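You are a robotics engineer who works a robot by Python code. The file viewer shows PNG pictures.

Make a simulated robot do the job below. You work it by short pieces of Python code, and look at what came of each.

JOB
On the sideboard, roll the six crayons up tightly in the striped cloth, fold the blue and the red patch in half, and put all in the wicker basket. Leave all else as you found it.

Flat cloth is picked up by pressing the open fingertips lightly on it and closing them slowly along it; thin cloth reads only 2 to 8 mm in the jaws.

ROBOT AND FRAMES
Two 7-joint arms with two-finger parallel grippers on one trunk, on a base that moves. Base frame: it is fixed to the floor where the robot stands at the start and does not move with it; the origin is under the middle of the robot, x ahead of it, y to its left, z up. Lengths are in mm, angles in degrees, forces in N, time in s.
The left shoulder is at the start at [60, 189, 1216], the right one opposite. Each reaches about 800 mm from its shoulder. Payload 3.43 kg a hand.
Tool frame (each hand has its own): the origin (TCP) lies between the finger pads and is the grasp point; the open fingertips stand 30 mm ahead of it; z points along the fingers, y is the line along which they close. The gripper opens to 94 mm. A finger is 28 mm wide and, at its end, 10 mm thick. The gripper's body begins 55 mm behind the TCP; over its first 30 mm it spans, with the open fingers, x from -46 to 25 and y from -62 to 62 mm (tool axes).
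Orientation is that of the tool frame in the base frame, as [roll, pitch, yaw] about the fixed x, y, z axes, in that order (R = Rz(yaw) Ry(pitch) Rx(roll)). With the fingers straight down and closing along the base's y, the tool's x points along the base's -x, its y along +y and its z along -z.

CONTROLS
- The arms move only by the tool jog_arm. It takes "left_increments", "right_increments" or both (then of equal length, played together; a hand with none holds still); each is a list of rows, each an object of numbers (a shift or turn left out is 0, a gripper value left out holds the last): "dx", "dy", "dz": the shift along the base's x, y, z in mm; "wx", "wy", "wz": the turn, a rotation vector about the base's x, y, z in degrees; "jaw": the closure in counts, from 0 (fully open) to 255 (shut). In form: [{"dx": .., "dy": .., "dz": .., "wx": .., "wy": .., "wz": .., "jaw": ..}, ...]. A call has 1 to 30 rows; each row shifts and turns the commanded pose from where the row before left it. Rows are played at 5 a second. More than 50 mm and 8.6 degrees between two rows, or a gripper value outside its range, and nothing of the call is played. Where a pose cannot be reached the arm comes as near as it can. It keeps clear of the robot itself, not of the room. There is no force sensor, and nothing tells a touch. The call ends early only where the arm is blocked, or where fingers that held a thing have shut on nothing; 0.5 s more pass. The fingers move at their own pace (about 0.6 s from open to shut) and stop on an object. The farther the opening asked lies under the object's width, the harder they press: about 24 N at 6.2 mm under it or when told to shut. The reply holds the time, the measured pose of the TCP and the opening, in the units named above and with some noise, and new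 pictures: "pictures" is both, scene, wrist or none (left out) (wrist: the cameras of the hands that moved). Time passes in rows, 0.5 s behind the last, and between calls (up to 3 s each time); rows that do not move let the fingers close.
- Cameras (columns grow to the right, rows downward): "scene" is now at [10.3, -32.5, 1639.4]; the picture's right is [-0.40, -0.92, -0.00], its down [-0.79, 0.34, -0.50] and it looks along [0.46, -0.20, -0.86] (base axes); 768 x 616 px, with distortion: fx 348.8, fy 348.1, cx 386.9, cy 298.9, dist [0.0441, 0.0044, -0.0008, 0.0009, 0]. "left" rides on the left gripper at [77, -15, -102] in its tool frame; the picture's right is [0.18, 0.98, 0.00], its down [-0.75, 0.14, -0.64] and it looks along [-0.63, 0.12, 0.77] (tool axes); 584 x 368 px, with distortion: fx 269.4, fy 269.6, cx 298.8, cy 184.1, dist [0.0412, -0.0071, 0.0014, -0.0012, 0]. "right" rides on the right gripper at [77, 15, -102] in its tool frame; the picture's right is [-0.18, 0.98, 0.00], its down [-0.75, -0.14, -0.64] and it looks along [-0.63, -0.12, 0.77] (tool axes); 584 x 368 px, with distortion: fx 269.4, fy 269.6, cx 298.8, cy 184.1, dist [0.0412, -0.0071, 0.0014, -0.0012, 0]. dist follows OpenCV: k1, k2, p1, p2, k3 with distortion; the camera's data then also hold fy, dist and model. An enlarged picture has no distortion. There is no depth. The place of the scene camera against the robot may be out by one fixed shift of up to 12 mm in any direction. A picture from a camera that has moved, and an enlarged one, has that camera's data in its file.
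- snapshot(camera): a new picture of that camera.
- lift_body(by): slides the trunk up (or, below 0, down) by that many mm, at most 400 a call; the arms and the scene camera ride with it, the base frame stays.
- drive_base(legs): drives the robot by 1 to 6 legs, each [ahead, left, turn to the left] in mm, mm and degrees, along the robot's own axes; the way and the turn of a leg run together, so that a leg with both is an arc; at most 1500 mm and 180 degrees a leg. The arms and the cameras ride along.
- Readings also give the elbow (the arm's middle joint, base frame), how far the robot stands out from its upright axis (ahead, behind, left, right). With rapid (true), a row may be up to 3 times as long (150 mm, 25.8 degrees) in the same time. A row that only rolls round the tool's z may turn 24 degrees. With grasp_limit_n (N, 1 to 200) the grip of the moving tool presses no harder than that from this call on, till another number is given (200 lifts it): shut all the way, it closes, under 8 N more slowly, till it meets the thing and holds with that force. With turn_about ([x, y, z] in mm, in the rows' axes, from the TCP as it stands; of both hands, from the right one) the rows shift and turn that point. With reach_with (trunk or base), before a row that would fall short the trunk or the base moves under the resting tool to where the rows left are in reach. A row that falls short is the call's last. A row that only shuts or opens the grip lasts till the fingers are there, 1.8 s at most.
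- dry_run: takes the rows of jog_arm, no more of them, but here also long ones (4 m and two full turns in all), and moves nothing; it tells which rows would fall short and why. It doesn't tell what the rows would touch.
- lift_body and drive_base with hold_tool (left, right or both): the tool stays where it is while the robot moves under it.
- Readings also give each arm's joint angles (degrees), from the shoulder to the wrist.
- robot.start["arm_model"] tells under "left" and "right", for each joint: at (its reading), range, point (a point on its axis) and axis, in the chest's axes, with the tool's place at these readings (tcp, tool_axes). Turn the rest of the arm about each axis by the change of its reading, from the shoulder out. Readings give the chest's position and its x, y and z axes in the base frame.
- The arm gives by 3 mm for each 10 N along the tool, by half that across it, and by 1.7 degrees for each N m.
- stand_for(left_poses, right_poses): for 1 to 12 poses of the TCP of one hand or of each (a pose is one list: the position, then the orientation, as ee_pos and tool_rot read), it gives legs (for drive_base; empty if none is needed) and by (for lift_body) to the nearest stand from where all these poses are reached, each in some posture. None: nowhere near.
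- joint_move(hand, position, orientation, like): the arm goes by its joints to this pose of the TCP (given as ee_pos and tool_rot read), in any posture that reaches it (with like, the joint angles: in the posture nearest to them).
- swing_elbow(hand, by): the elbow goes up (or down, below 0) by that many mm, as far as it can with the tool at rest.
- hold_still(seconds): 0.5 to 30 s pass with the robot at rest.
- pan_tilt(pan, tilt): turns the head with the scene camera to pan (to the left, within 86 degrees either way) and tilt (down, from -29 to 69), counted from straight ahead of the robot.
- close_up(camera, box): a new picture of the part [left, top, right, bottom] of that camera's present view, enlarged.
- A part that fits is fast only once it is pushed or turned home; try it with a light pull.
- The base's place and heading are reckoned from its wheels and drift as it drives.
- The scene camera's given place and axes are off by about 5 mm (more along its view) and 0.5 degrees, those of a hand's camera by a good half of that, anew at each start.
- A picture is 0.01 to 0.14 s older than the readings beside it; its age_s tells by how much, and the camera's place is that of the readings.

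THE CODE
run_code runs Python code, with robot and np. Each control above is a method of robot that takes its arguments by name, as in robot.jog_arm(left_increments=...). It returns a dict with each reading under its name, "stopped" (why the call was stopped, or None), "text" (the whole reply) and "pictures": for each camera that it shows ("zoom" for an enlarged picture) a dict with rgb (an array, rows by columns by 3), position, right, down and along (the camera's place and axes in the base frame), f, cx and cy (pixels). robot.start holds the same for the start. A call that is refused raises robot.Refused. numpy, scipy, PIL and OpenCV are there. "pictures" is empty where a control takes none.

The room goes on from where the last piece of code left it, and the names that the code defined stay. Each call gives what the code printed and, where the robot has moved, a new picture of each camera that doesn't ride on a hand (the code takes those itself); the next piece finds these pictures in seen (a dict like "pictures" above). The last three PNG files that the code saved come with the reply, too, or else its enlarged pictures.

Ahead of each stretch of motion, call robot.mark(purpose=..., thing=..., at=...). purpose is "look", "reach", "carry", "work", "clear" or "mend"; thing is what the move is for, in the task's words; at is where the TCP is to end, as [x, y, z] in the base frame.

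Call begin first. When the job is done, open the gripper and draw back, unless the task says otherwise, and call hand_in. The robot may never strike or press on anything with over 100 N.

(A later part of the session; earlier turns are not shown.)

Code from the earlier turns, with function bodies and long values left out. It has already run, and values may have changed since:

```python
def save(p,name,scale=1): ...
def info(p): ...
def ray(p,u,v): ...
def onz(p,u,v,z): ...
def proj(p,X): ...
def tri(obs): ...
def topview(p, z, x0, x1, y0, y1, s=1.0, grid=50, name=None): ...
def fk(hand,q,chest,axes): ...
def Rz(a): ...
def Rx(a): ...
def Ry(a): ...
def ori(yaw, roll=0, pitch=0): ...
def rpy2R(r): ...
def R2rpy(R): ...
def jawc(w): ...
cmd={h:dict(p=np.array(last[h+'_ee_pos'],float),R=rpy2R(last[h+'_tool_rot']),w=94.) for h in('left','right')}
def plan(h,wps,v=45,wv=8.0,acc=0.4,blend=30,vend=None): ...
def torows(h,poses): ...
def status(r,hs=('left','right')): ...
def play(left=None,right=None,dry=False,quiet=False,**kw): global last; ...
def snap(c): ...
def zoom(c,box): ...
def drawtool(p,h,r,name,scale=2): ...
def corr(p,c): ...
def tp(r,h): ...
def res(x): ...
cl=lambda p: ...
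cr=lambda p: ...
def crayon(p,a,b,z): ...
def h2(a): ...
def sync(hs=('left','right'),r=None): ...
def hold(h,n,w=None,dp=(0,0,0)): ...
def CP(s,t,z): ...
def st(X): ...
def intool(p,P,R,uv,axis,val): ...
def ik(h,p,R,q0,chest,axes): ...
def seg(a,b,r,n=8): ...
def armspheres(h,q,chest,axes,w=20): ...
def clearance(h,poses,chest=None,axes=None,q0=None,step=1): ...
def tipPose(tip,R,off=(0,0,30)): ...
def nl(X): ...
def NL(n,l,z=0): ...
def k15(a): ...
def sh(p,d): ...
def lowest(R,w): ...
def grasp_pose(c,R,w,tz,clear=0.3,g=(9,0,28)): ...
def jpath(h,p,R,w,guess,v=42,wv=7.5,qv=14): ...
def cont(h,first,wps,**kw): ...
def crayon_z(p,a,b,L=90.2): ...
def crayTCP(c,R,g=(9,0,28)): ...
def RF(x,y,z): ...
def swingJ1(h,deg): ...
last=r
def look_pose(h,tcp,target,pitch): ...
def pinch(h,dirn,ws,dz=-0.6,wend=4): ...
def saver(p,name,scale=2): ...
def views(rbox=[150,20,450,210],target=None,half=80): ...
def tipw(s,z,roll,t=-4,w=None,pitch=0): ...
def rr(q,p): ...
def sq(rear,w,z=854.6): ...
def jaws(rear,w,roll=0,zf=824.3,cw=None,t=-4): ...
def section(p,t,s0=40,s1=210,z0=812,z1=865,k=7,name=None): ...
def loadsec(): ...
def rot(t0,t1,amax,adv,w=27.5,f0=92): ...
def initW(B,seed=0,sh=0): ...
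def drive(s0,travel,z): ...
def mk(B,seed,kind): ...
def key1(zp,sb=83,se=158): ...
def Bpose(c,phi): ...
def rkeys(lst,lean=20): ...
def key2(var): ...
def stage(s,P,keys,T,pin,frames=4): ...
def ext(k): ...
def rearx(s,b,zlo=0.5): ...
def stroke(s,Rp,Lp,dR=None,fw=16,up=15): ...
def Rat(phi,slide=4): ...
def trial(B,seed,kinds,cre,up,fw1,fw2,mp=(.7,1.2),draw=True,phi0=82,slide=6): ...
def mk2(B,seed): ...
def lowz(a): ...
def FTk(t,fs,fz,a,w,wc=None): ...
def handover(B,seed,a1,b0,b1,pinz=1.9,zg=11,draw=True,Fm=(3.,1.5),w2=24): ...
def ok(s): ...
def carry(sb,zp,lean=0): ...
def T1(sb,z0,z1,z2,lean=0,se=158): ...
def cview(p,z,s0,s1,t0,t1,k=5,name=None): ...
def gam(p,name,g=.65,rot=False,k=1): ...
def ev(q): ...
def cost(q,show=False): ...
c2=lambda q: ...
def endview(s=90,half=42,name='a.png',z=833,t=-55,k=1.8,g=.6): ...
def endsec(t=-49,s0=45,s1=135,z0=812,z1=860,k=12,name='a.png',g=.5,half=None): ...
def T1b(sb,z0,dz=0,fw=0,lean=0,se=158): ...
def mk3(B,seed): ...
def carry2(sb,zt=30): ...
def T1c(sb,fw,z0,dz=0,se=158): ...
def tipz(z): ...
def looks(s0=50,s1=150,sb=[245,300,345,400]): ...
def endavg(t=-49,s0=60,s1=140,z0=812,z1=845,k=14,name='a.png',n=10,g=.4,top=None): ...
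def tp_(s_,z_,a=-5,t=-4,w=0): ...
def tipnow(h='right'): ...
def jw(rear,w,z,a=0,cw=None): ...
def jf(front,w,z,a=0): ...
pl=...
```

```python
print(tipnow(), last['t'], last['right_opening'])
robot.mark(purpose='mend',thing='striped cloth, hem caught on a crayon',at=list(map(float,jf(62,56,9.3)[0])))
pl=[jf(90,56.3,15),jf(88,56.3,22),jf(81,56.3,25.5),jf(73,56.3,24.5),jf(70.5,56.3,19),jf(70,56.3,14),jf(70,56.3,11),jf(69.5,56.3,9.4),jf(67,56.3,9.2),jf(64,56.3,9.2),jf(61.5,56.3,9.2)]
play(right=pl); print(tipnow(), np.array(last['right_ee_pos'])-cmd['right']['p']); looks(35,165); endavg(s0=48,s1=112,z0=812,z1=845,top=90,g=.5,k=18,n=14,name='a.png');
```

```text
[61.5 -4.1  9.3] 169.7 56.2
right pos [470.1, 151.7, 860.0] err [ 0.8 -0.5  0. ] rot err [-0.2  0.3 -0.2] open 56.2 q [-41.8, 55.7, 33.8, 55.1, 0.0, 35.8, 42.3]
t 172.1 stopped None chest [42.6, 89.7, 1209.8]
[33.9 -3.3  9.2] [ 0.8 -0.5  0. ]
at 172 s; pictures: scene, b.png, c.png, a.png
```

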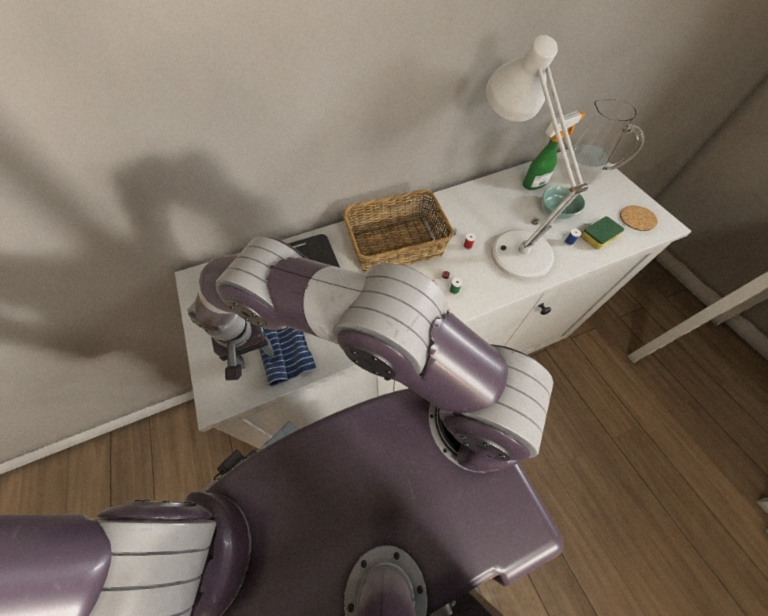

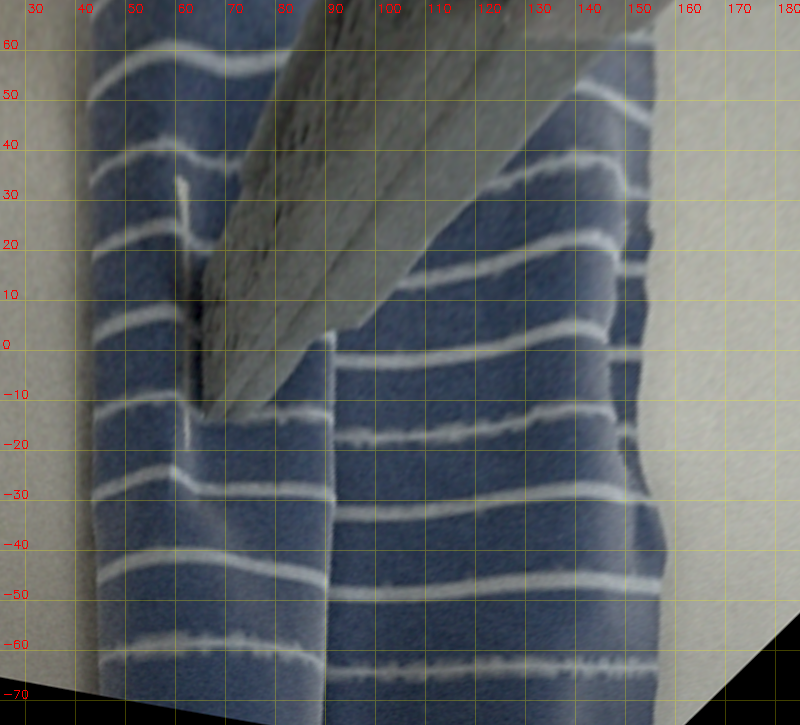

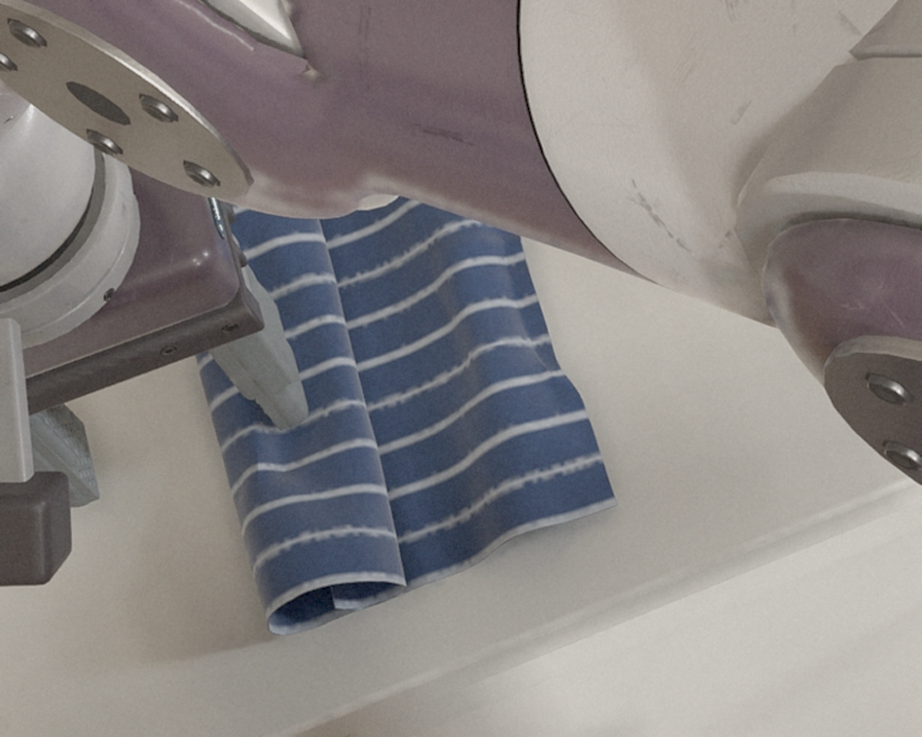

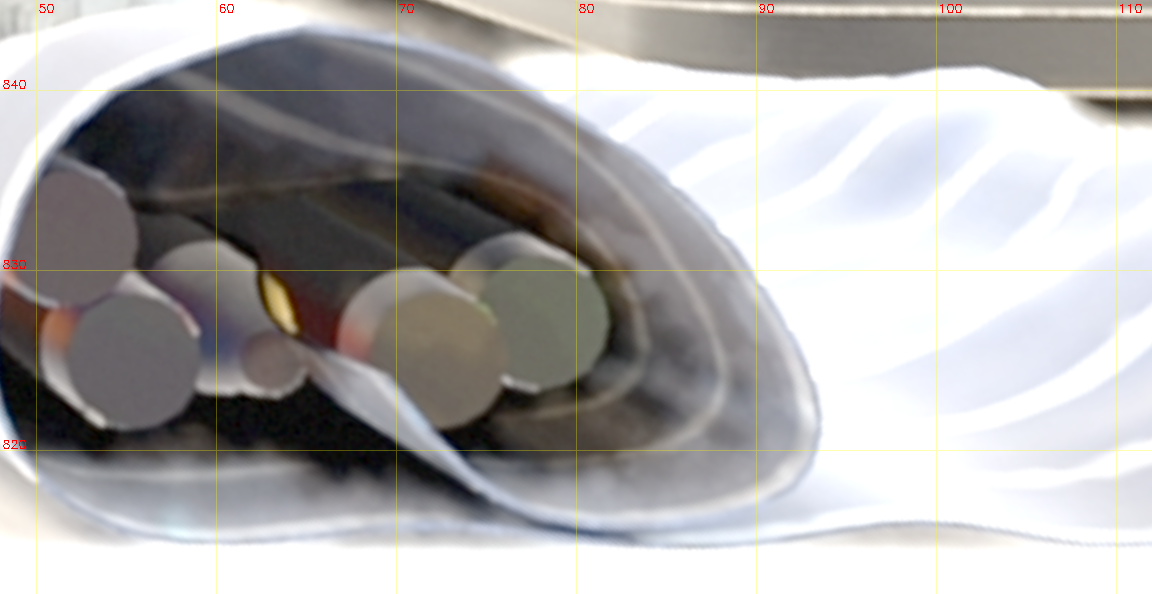

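```python
def bridge(rs,w,zr,zf_,t=-4):
    """rear pad edge at (rs,zr); lowest corner of the front finger at height zf_"""
    a=np.arcsin((zr-zf_)/(w+7)); return tp_(rs+w/2*np.cos(a),zr-w/2*np.sin(a),np.degrees(a),t,w)
robot.mark(purpose='mend',thing='striped cloth, hem caught on a crayon',at=list(map(float,bridge(86,44,8.7,0.4)[0])))
pl=[jf(62.5,56.3,14)]; c0=dict(cmd['right']); cmd['right']=dict(p=pl[0][0],R=pl[0][1],w=56.3)
pl+=plan('right',[jf(65,56.3,31),bridge(60,46,34,30),bridge(85,44,31,23),bridge(86,44,13,4.7)],v=20,blend=7); cmd['right']=c0
pl+=[bridge(86,44,10.5,2.2),bridge(86,44,8.9,0.6)]
play(right=pl); print(tipnow(), np.array(last['right_ee_pos'])-cmd['right']['p']); looks(35,165); endavg(s0=48,s1=128,z0=812,z1=848,top=110,g=.5,k=15,n=12,name='a.png');
```

```text
right pos [457.4, 74.2, 856.3] err [0.5 0.3 0.6] rot err [-0.4 -0.  -0.2] open 43.9 q [-30.3, 42.5, 47.5, 65.9, 22.4, 20.8, 9.9]
t 174.7 stopped None chest [42.2, 89.3, 1209.8]
[107.5  -3.5   5.9] [0.5 0.3 0.6]
at 175 s; pictures: scene, b.png, c.png, a.png
```

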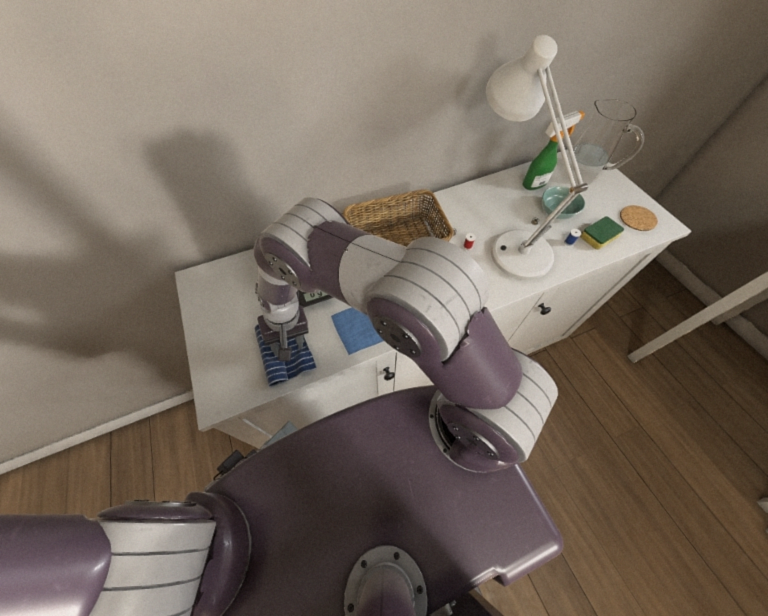

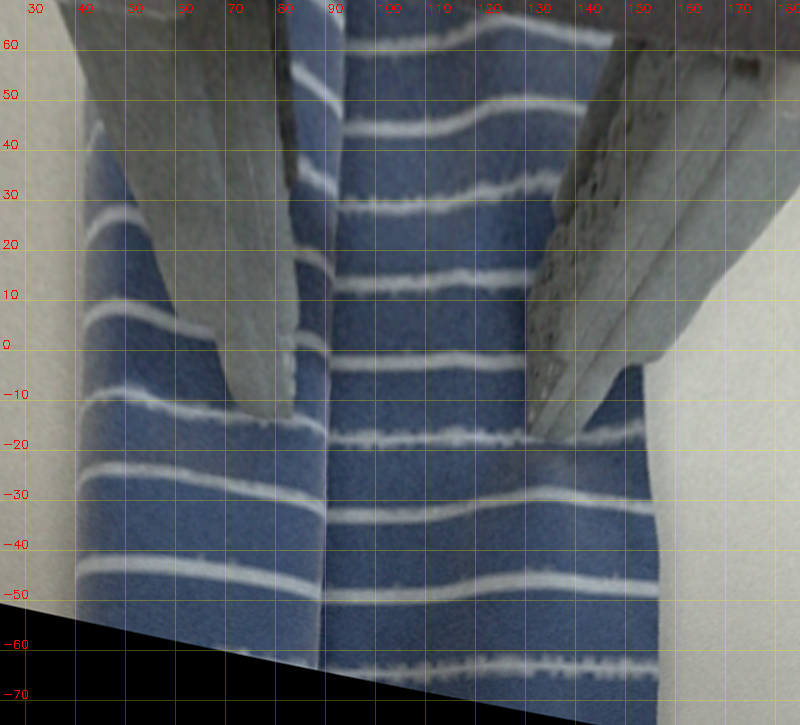

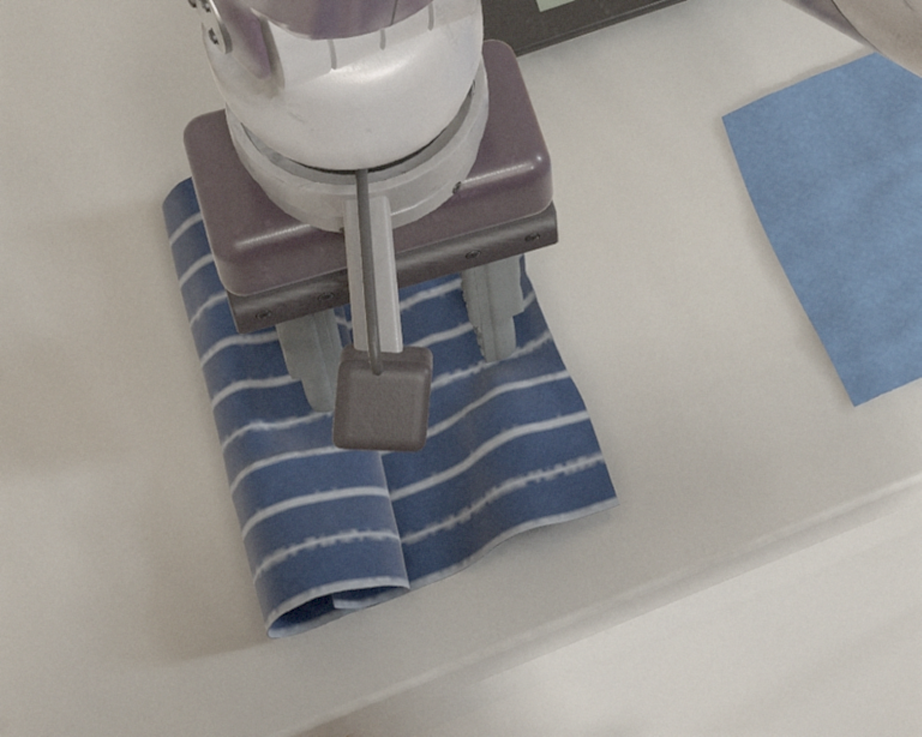

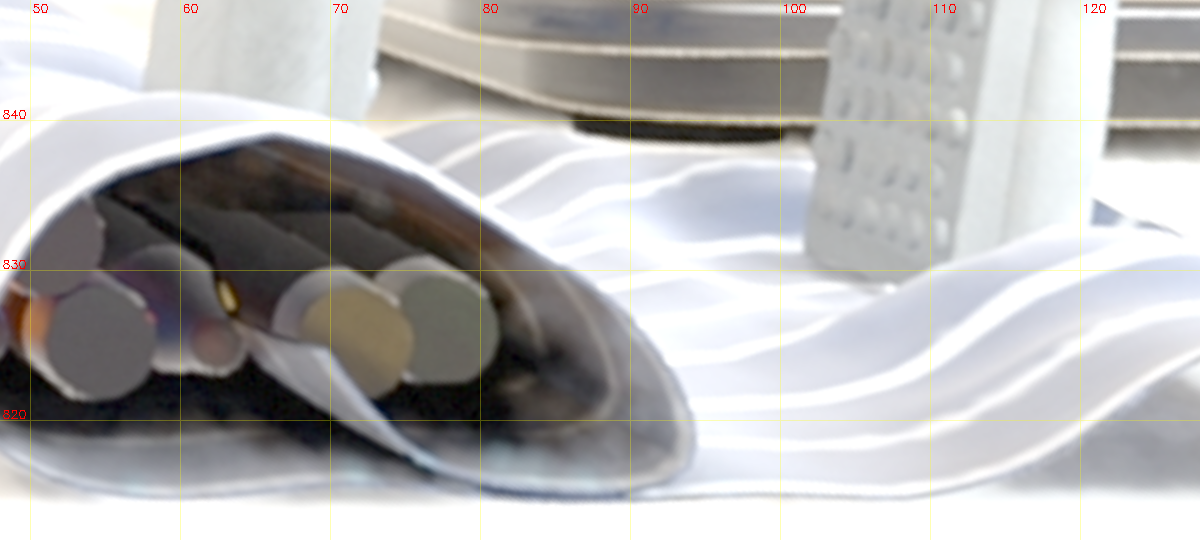

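```python
f0=86+44*np.cos(np.arcsin(8.3/51))
pl=[]
for w in(47.2,50.4,53.6):
    a=np.arcsin(8.3/(w+7)); pl.append(bridge(f0-w*np.cos(a),w,8.8,0.4))
play(right=pl); print(tipnow(), np.array(last['right_ee_pos'])-cmd['right']['p']); looks(30,160); endavg(s0=42,s1=106,z0=812,z1=845,top=90,g=.5,k=18,n=14,name='a.png');
```

```text
right pos [458.3, 78.5, 856.5] err [ 0.5 -0.9  0.9] rot err [-0.1  0.1 -0.2] open 53.8 q [-31.2, 43.7, 45.7, 66.0, 19.0, 21.5, 14.0]
t 175.6 stopped None chest [42.4, 89.3, 1209.7]
[103.7  -3.4   6. ] [ 0.5 -0.9  0.9]
at 176 s; pictures: scene, b.png, c.png, a.png
```

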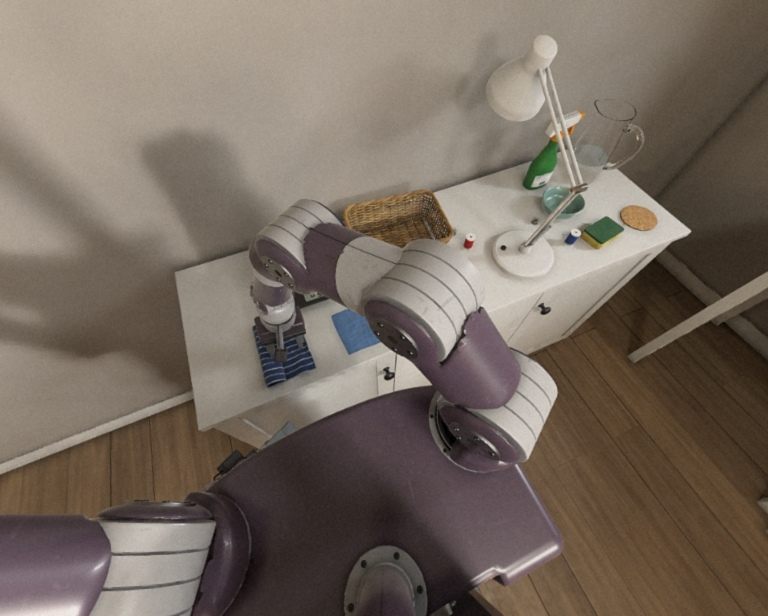

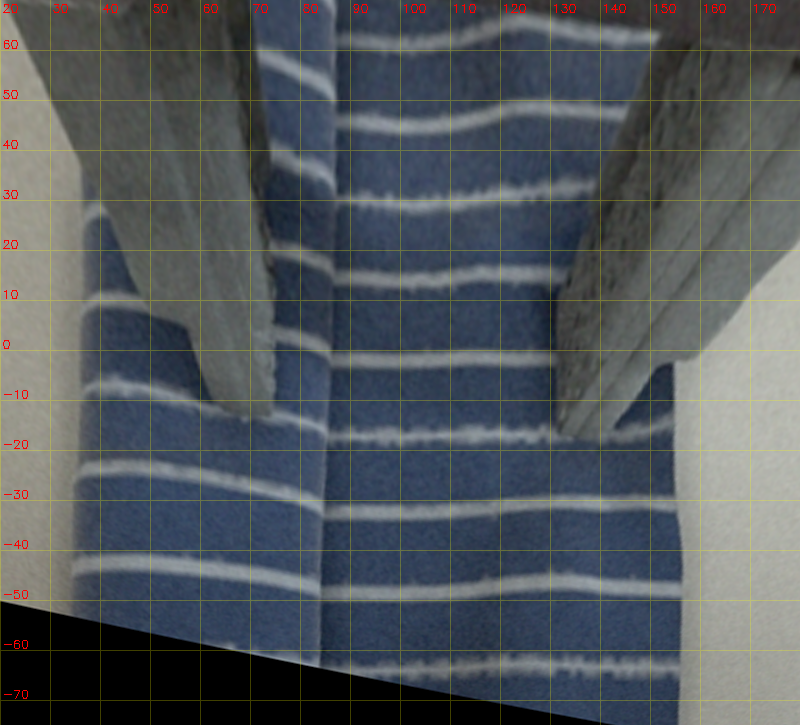

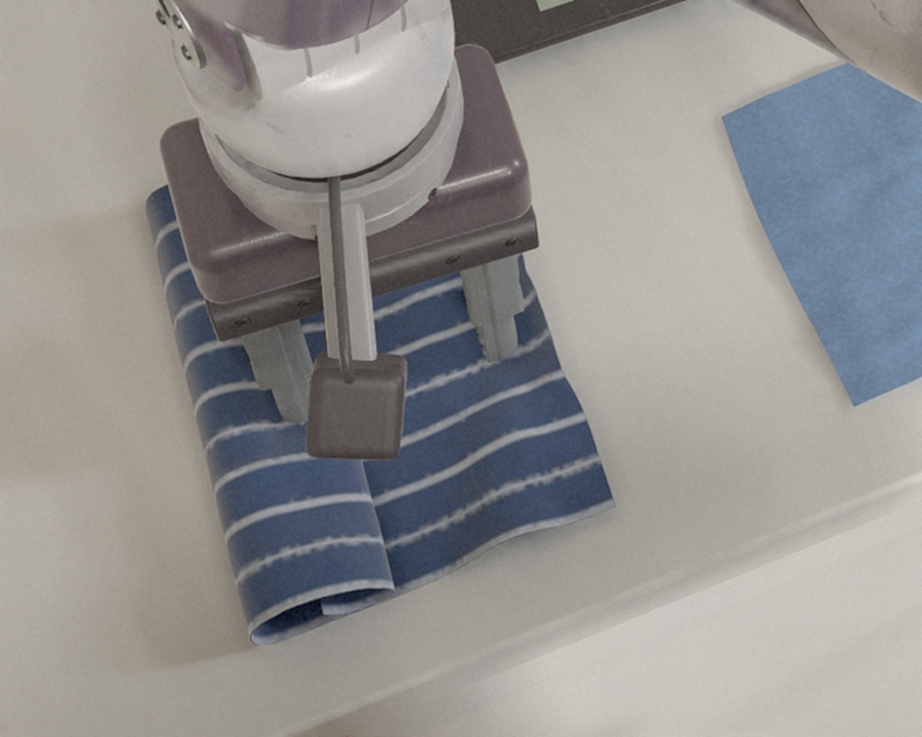

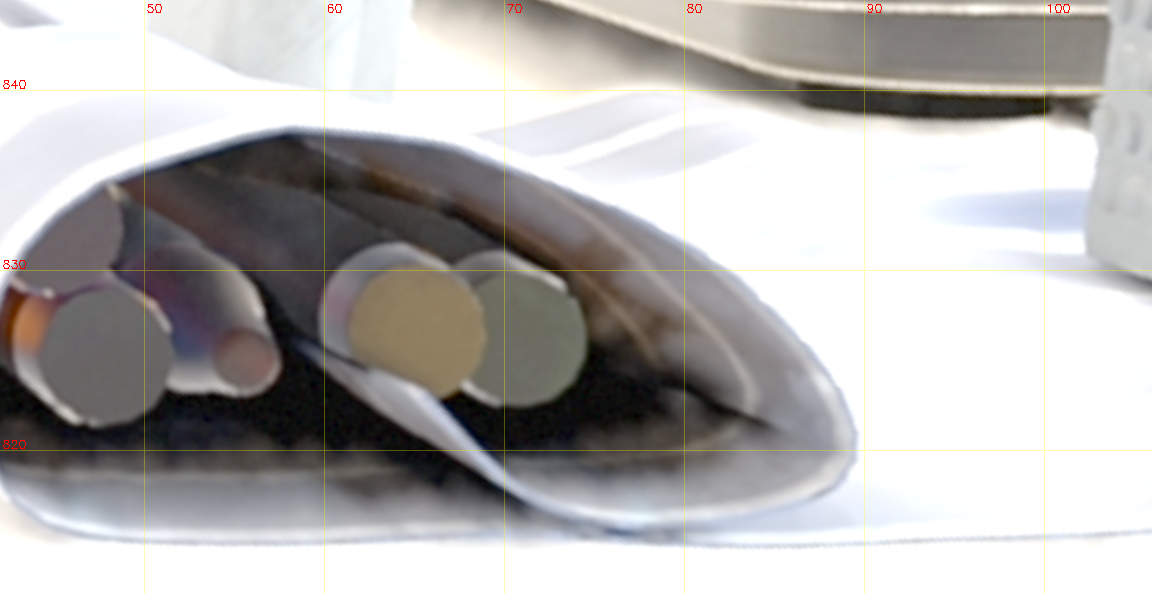

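```python
endavg(s0=40,s1=82,z0=815,z1=840,top=55,g=.6,k=28,n=30,name='a.png');
```

```text
at 176 s; pictures: a.png
```

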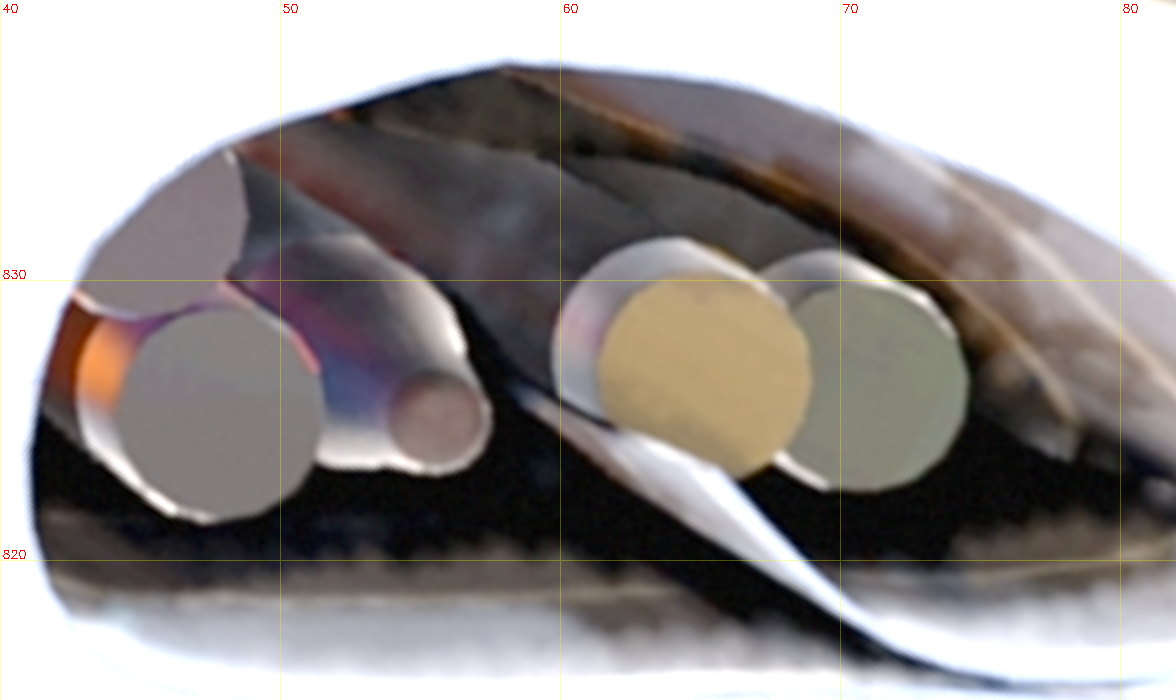

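```python
pl=[]
for w in(56.9,60.2):
    a=np.arcsin(8.1/(w+7)); pl.append(bridge(f0-w*np.cos(a),w,8.6,0.4))
play(right=pl); print(tipnow(), np.array(last['right_ee_pos'])-cmd['right']['p']); looks(25,160); endavg(s0=36,s1=84,z0=813,z1=840,top=55,g=.6,k=25,n=24,name='a.png');
```

```text
right pos [459.1, 83.0, 856.2] err [ 0.7 -0.2  0.7] rot err [-0.2  0.  -0.1] open 60.0 q [-32.2, 44.8, 44.2, 66.0, 15.6, 22.0, 18.1]
t 176.8 stopped None chest [42.5, 89.5, 1209.7]
[99.7 -3.3  5.6] [ 0.7 -0.2  0.7]
at 177 s; pictures: scene, b.png, c.png, a.png
```

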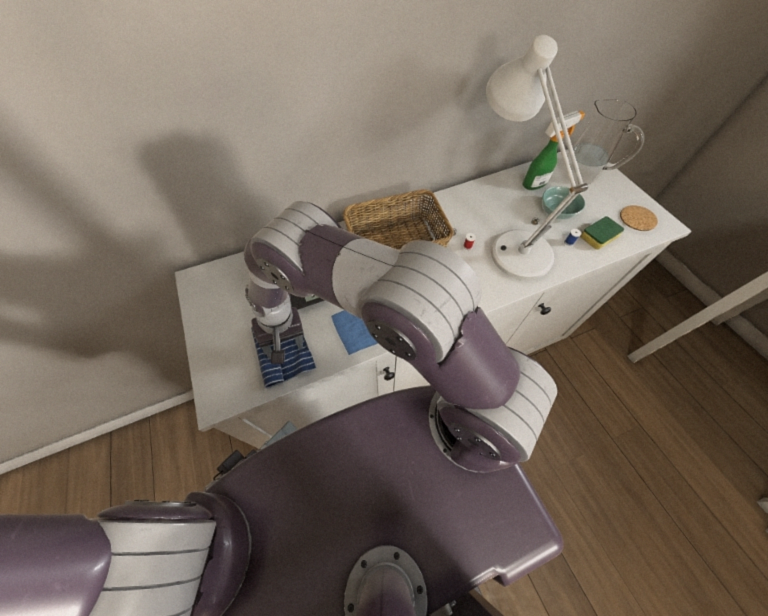

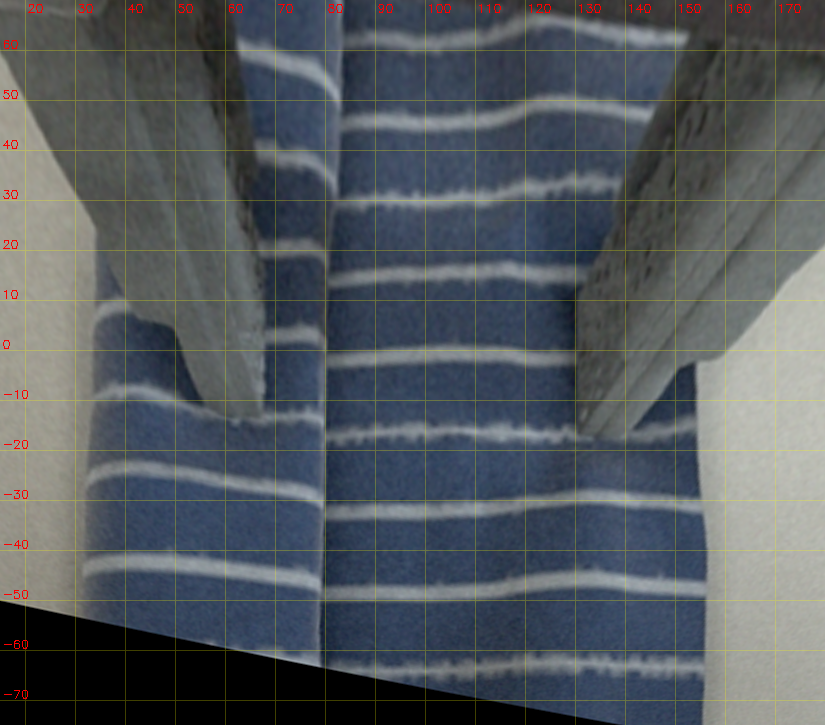

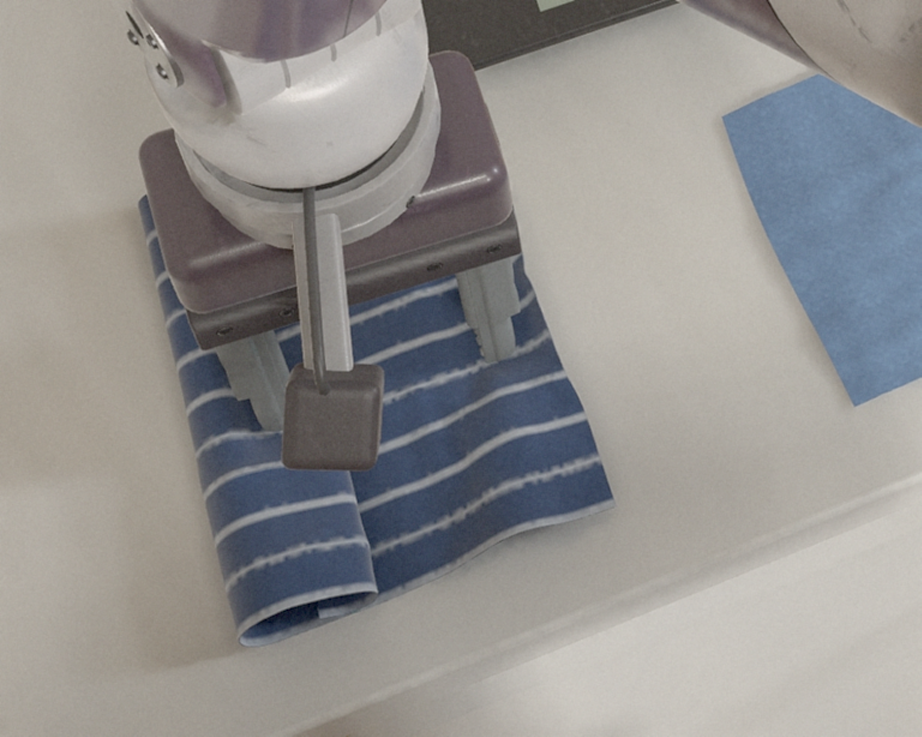

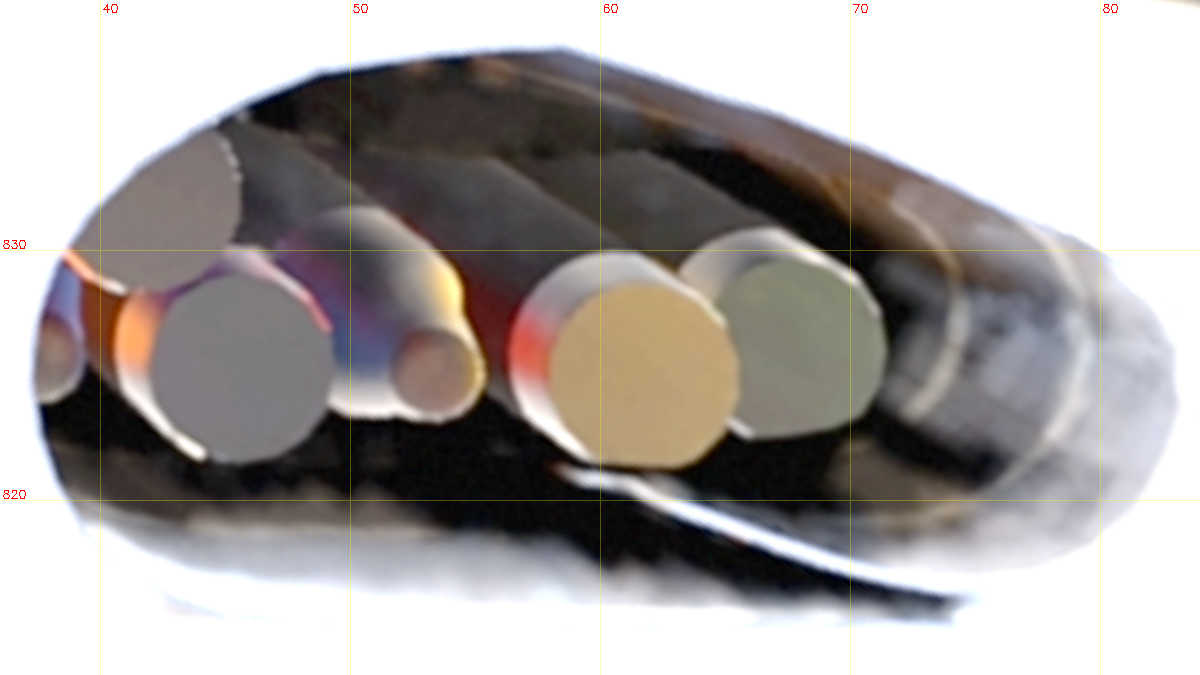

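```python
robot.mark(purpose='work',thing='striped cloth, rolling it round the crayons',at=list(map(float,jw(90,60,9.4)[0])))
r0=f0-60.2*np.cos(np.arcsin(8.1/67.2)); print(r0)
pl=[bridge(r0,60.2,8.9,3.5),jw(r0+1,60.2,9.4)]+[jw(r0+d,60.2,9.4) for d in(4,8,12,16,19)]
play(right=pl); print(tipnow(), np.array(last['right_ee_pos'])-cmd['right']['p']); looks(25,160); endavg(s0=42,s1=96,z0=813,z1=843,top=60,g=.6,k=22,n=16,name='a.png');
```

```text
69.65231720341242
right pos [456.4, 67.6, 860.3] err [ 0.4 -0.2  0.1] rot err [ 0.1 -0.1 -0.1] open 60.0 q [-33.2, 45.5, 41.2, 67.9, 0.2, 25.1, 33.3]
t 179.0 stopped None chest [42.6, 89.5, 1209.7]
[118.9  -3.5   9.5] [ 0.4 -0.2  0.1]
at 179 s; pictures: scene, b.png, c.png, a.png
```

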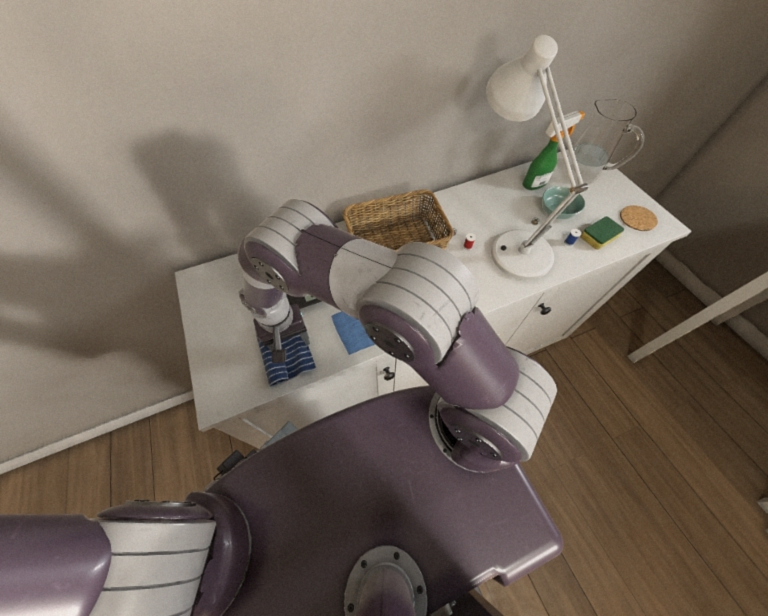

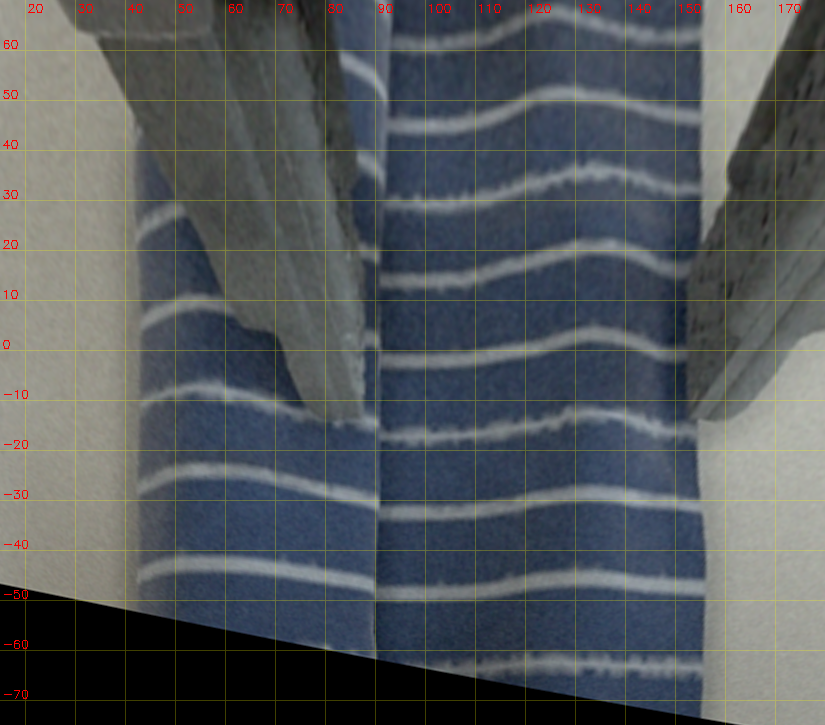

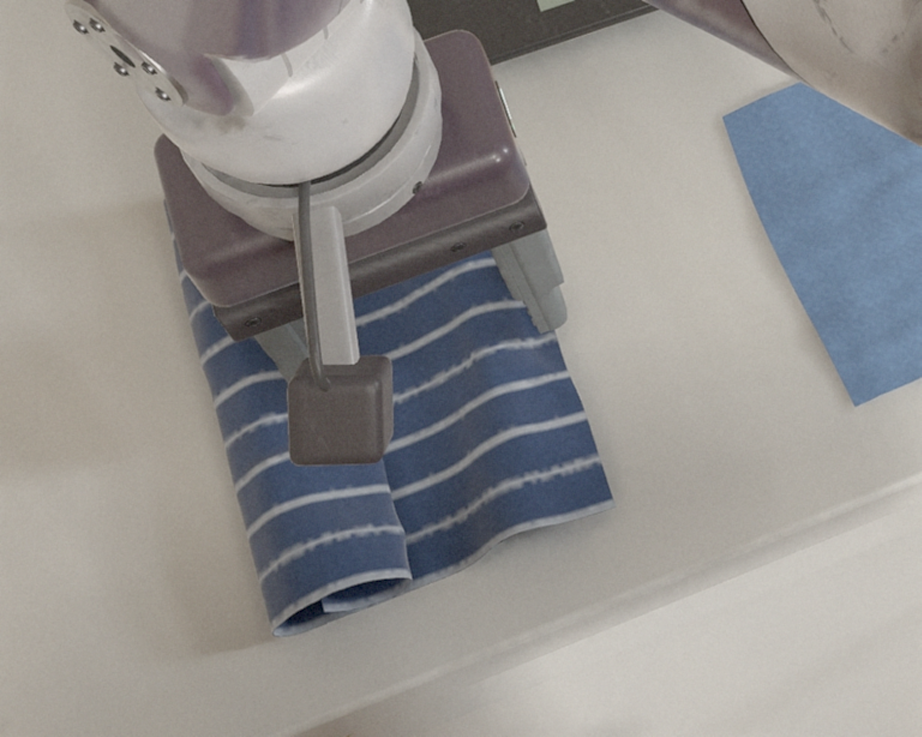

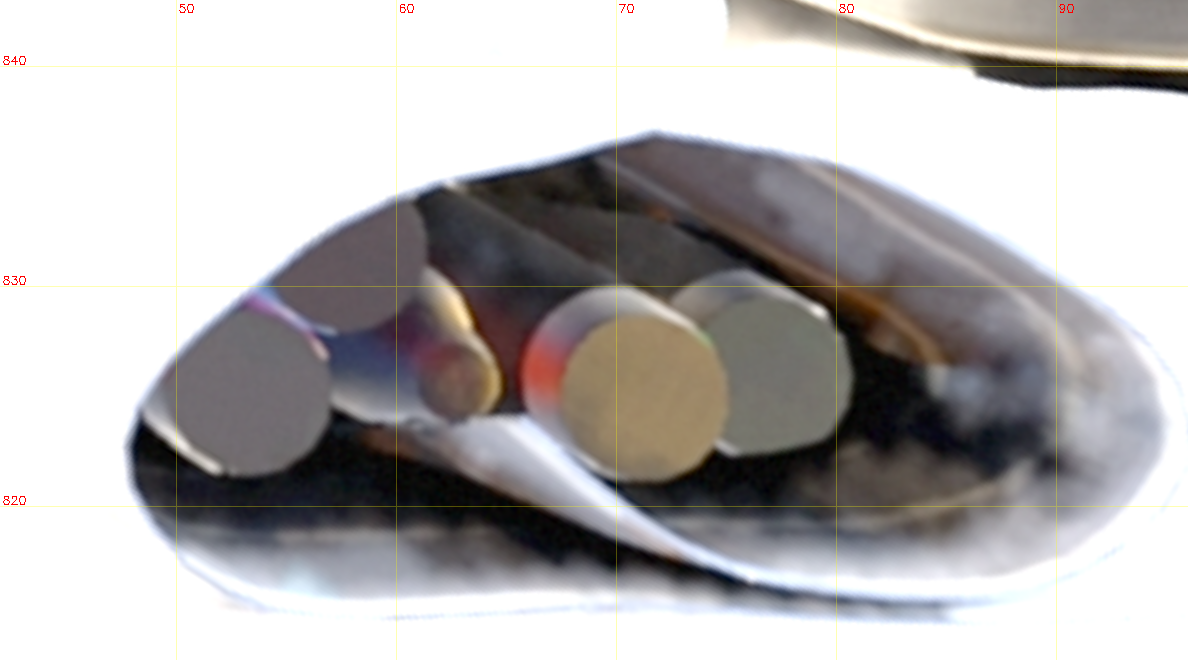

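```python
play(right=[jw(r0+22,60.2,9.3),jw(r0+25,60.2,9.2)]); print(tipnow(), np.array(last['right_ee_pos'])-cmd['right']['p']); endavg(s0=44,s1=98,z0=813,z1=843,top=60,g=.6,k=22,n=16,name='a.png');
R0=cr(snap('right')); cview(R0,822.6,30,170,-75,70,5,'b.png');
```

```text
right pos [455.2, 61.6, 860.2] err [ 0.2 -0.3  0.2] rot err [ 0.1 -0.1 -0.2] open 59.8 q [-32.5, 45.0, 41.7, 68.6, 0.2, 24.5, 32.6]
t 180.0 stopped None chest [42.6, 89.4, 1209.7]
[125.   -3.7   9.4] [ 0.2 -0.3  0.2]
at 180 s; pictures: scene, a.png, b.png
```

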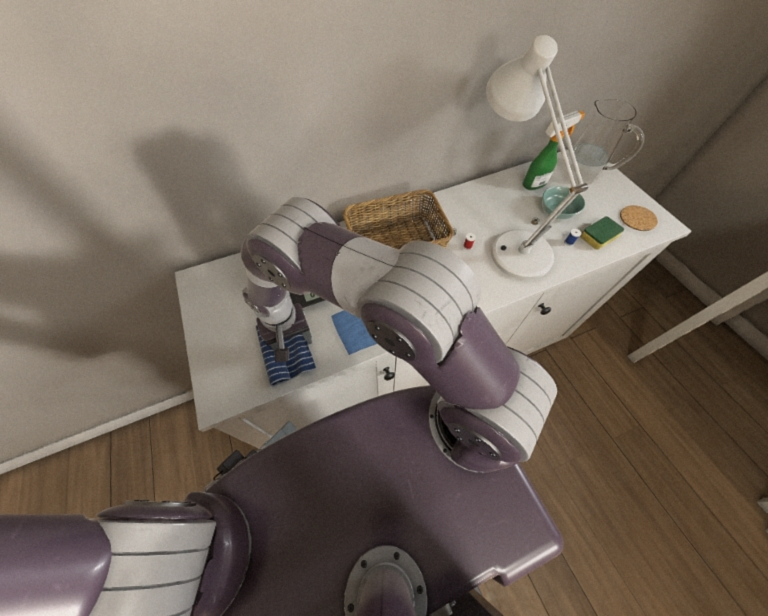

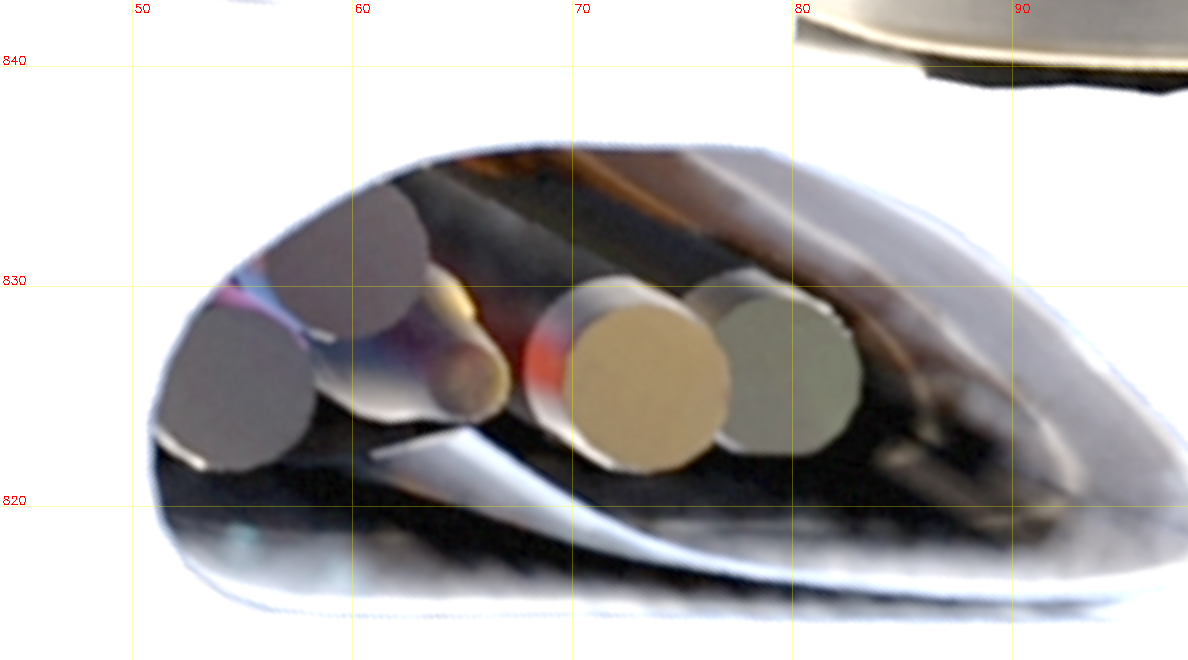

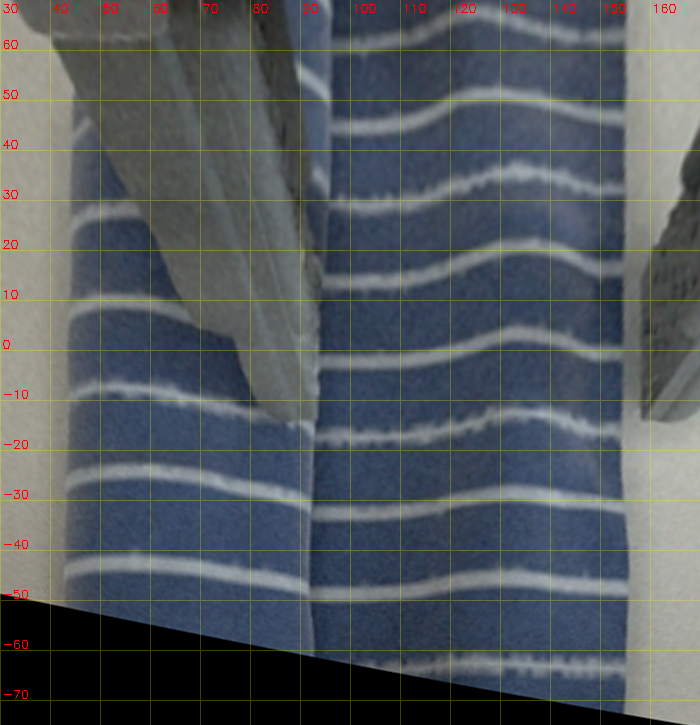

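```python
def rstroke(s_from,s0,s1,z=9.3,zup=22,w=60.2,dv=5.):
    """rear finger's pad edge: lift at s_from, come down at s0, roll on to s1"""
    m=(s_from+s0)/2
    pl=[jw(s_from+1,w,z+5.5),jw(m+(s_from-m)*.5,w,zup),jw(m+(s0-m)*.8,w,zup),jw(s0-.5,w,z+5.5),jw(s0,w,z+.3)]
    n=max(2,int(np.ceil((s1-s0)/dv))); 
    pl+=[jw(s_,w,z) for s_ in s0+(s1-s0)*np.r_[.5,np.arange(1,n)+.5,n]/n]
    return pl
robot.mark(purpose='work',thing='striped cloth, rolling it round the crayons',at=list(map(float,jw(106,60,9.3)[0])))
play(right=rstroke(r0+25,81.5,105)); print(tipnow(), np.array(last['right_ee_pos'])-cmd['right']['p']); endavg(s0=52,s1=112,z0=813,z1=843,top=60,g=.6,k=20,n=14,name='a.png');
R0=cr(snap('right')); cview(R0,822.6,40,180,-75,70,5,'b.png');
```

```text
right pos [454.1, 51.3, 860.2] err [ 0.7 -0.4  0.1] rot err [ 0.1 -0.  -0.1] open 59.8 q [-31.3, 44.2, 42.3, 69.7, 0.2, 23.7, 31.4]
t 182.6 stopped None chest [42.6, 89.3, 1209.7]
[135.3  -3.3   9.4] [ 0.7 -0.4  0.1]
at 183 s; pictures: scene, a.png, b.png
```

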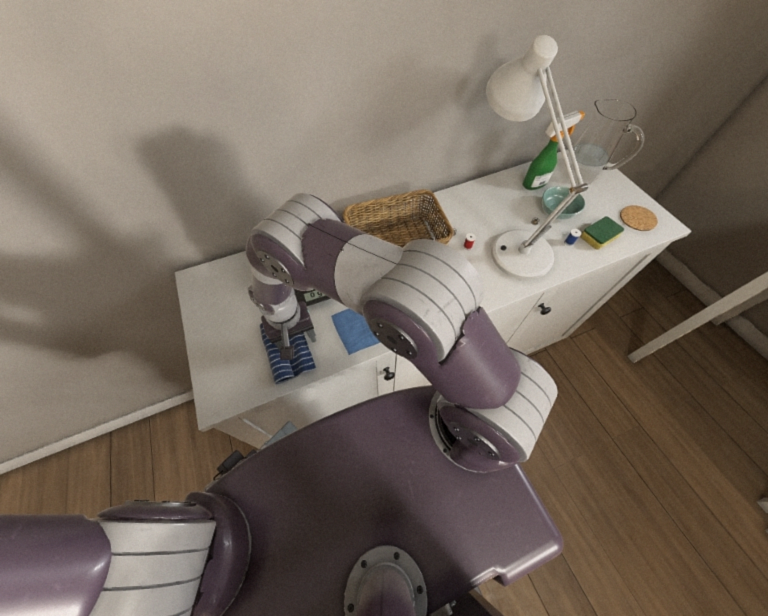

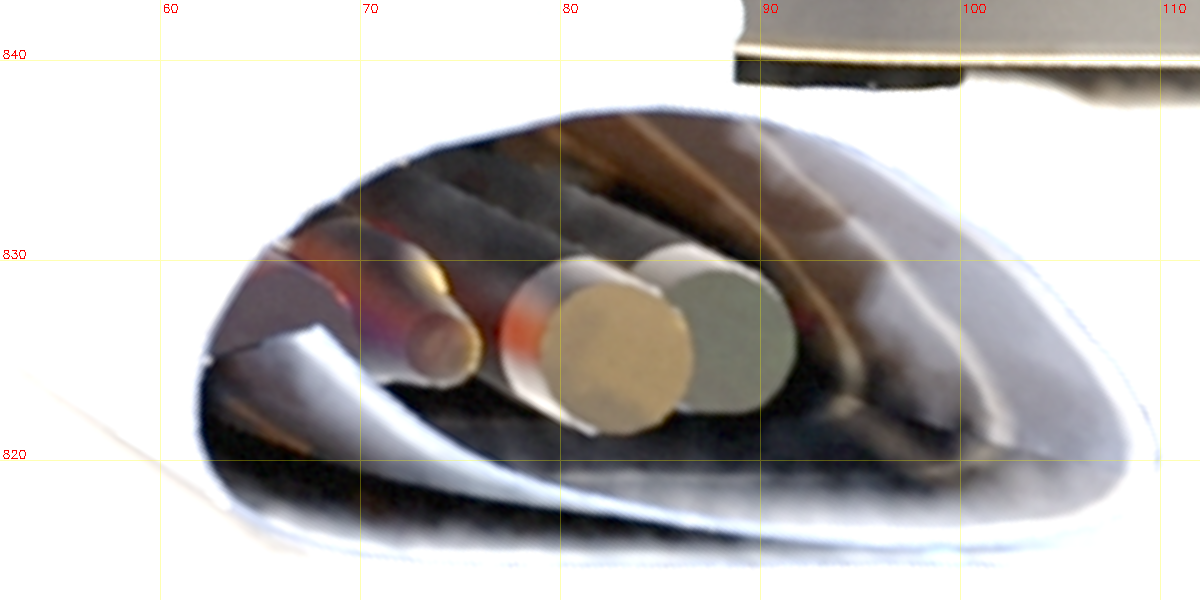

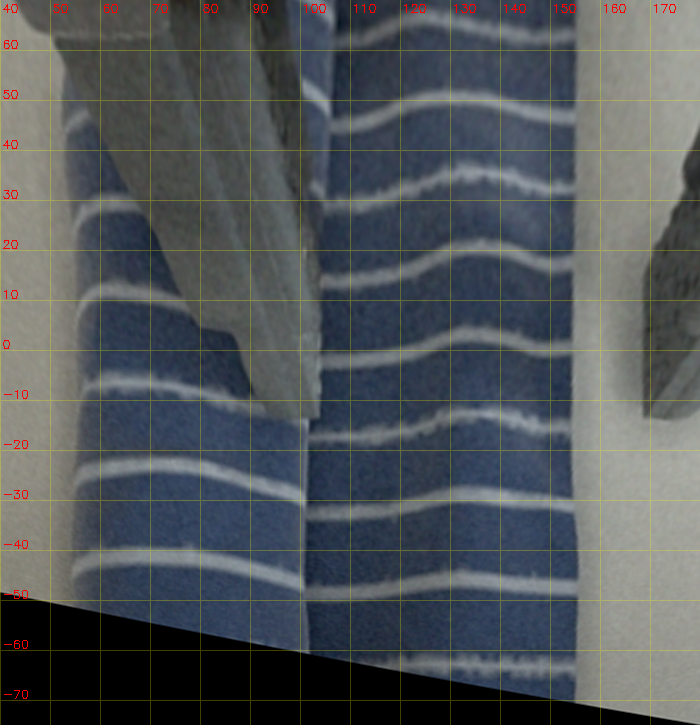

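```python
robot.mark(purpose='work',thing='striped cloth, rolling it round the crayons',at=list(map(float,jw(118,60,9.3)[0])))
play(right=rstroke(105,90,118,z=9.4,zup=23)); print(tipnow(), np.array(last['right_ee_pos'])-cmd['right']['p']); endavg(s0=62,s1=126,z0=813,z1=845,top=70,g=.6,k=19,n=14,name='a.png');
R0=cr(snap('right')); cview(R0,822.6,50,190,-75,70,5,'b.png'); zs=zoom('scene',[255,345,325,401]); gam(zs,'c.png',k=1.2,g=.55)
```

```text
right pos [451.5, 38.8, 860.2] err [ 0.1 -0.   0. ] rot err [ 0.1 -0.1 -0.1] open 59.8 q [-29.8, 43.0, 43.1, 71.2, 0.3, 22.5, 29.8]
t 185.5 stopped None chest [42.6, 89.4, 1209.7]
[148.1  -3.8   9.4] [ 0.1 -0.   0. ]
at 186 s; pictures: scene, a.png, b.png, c.png
```

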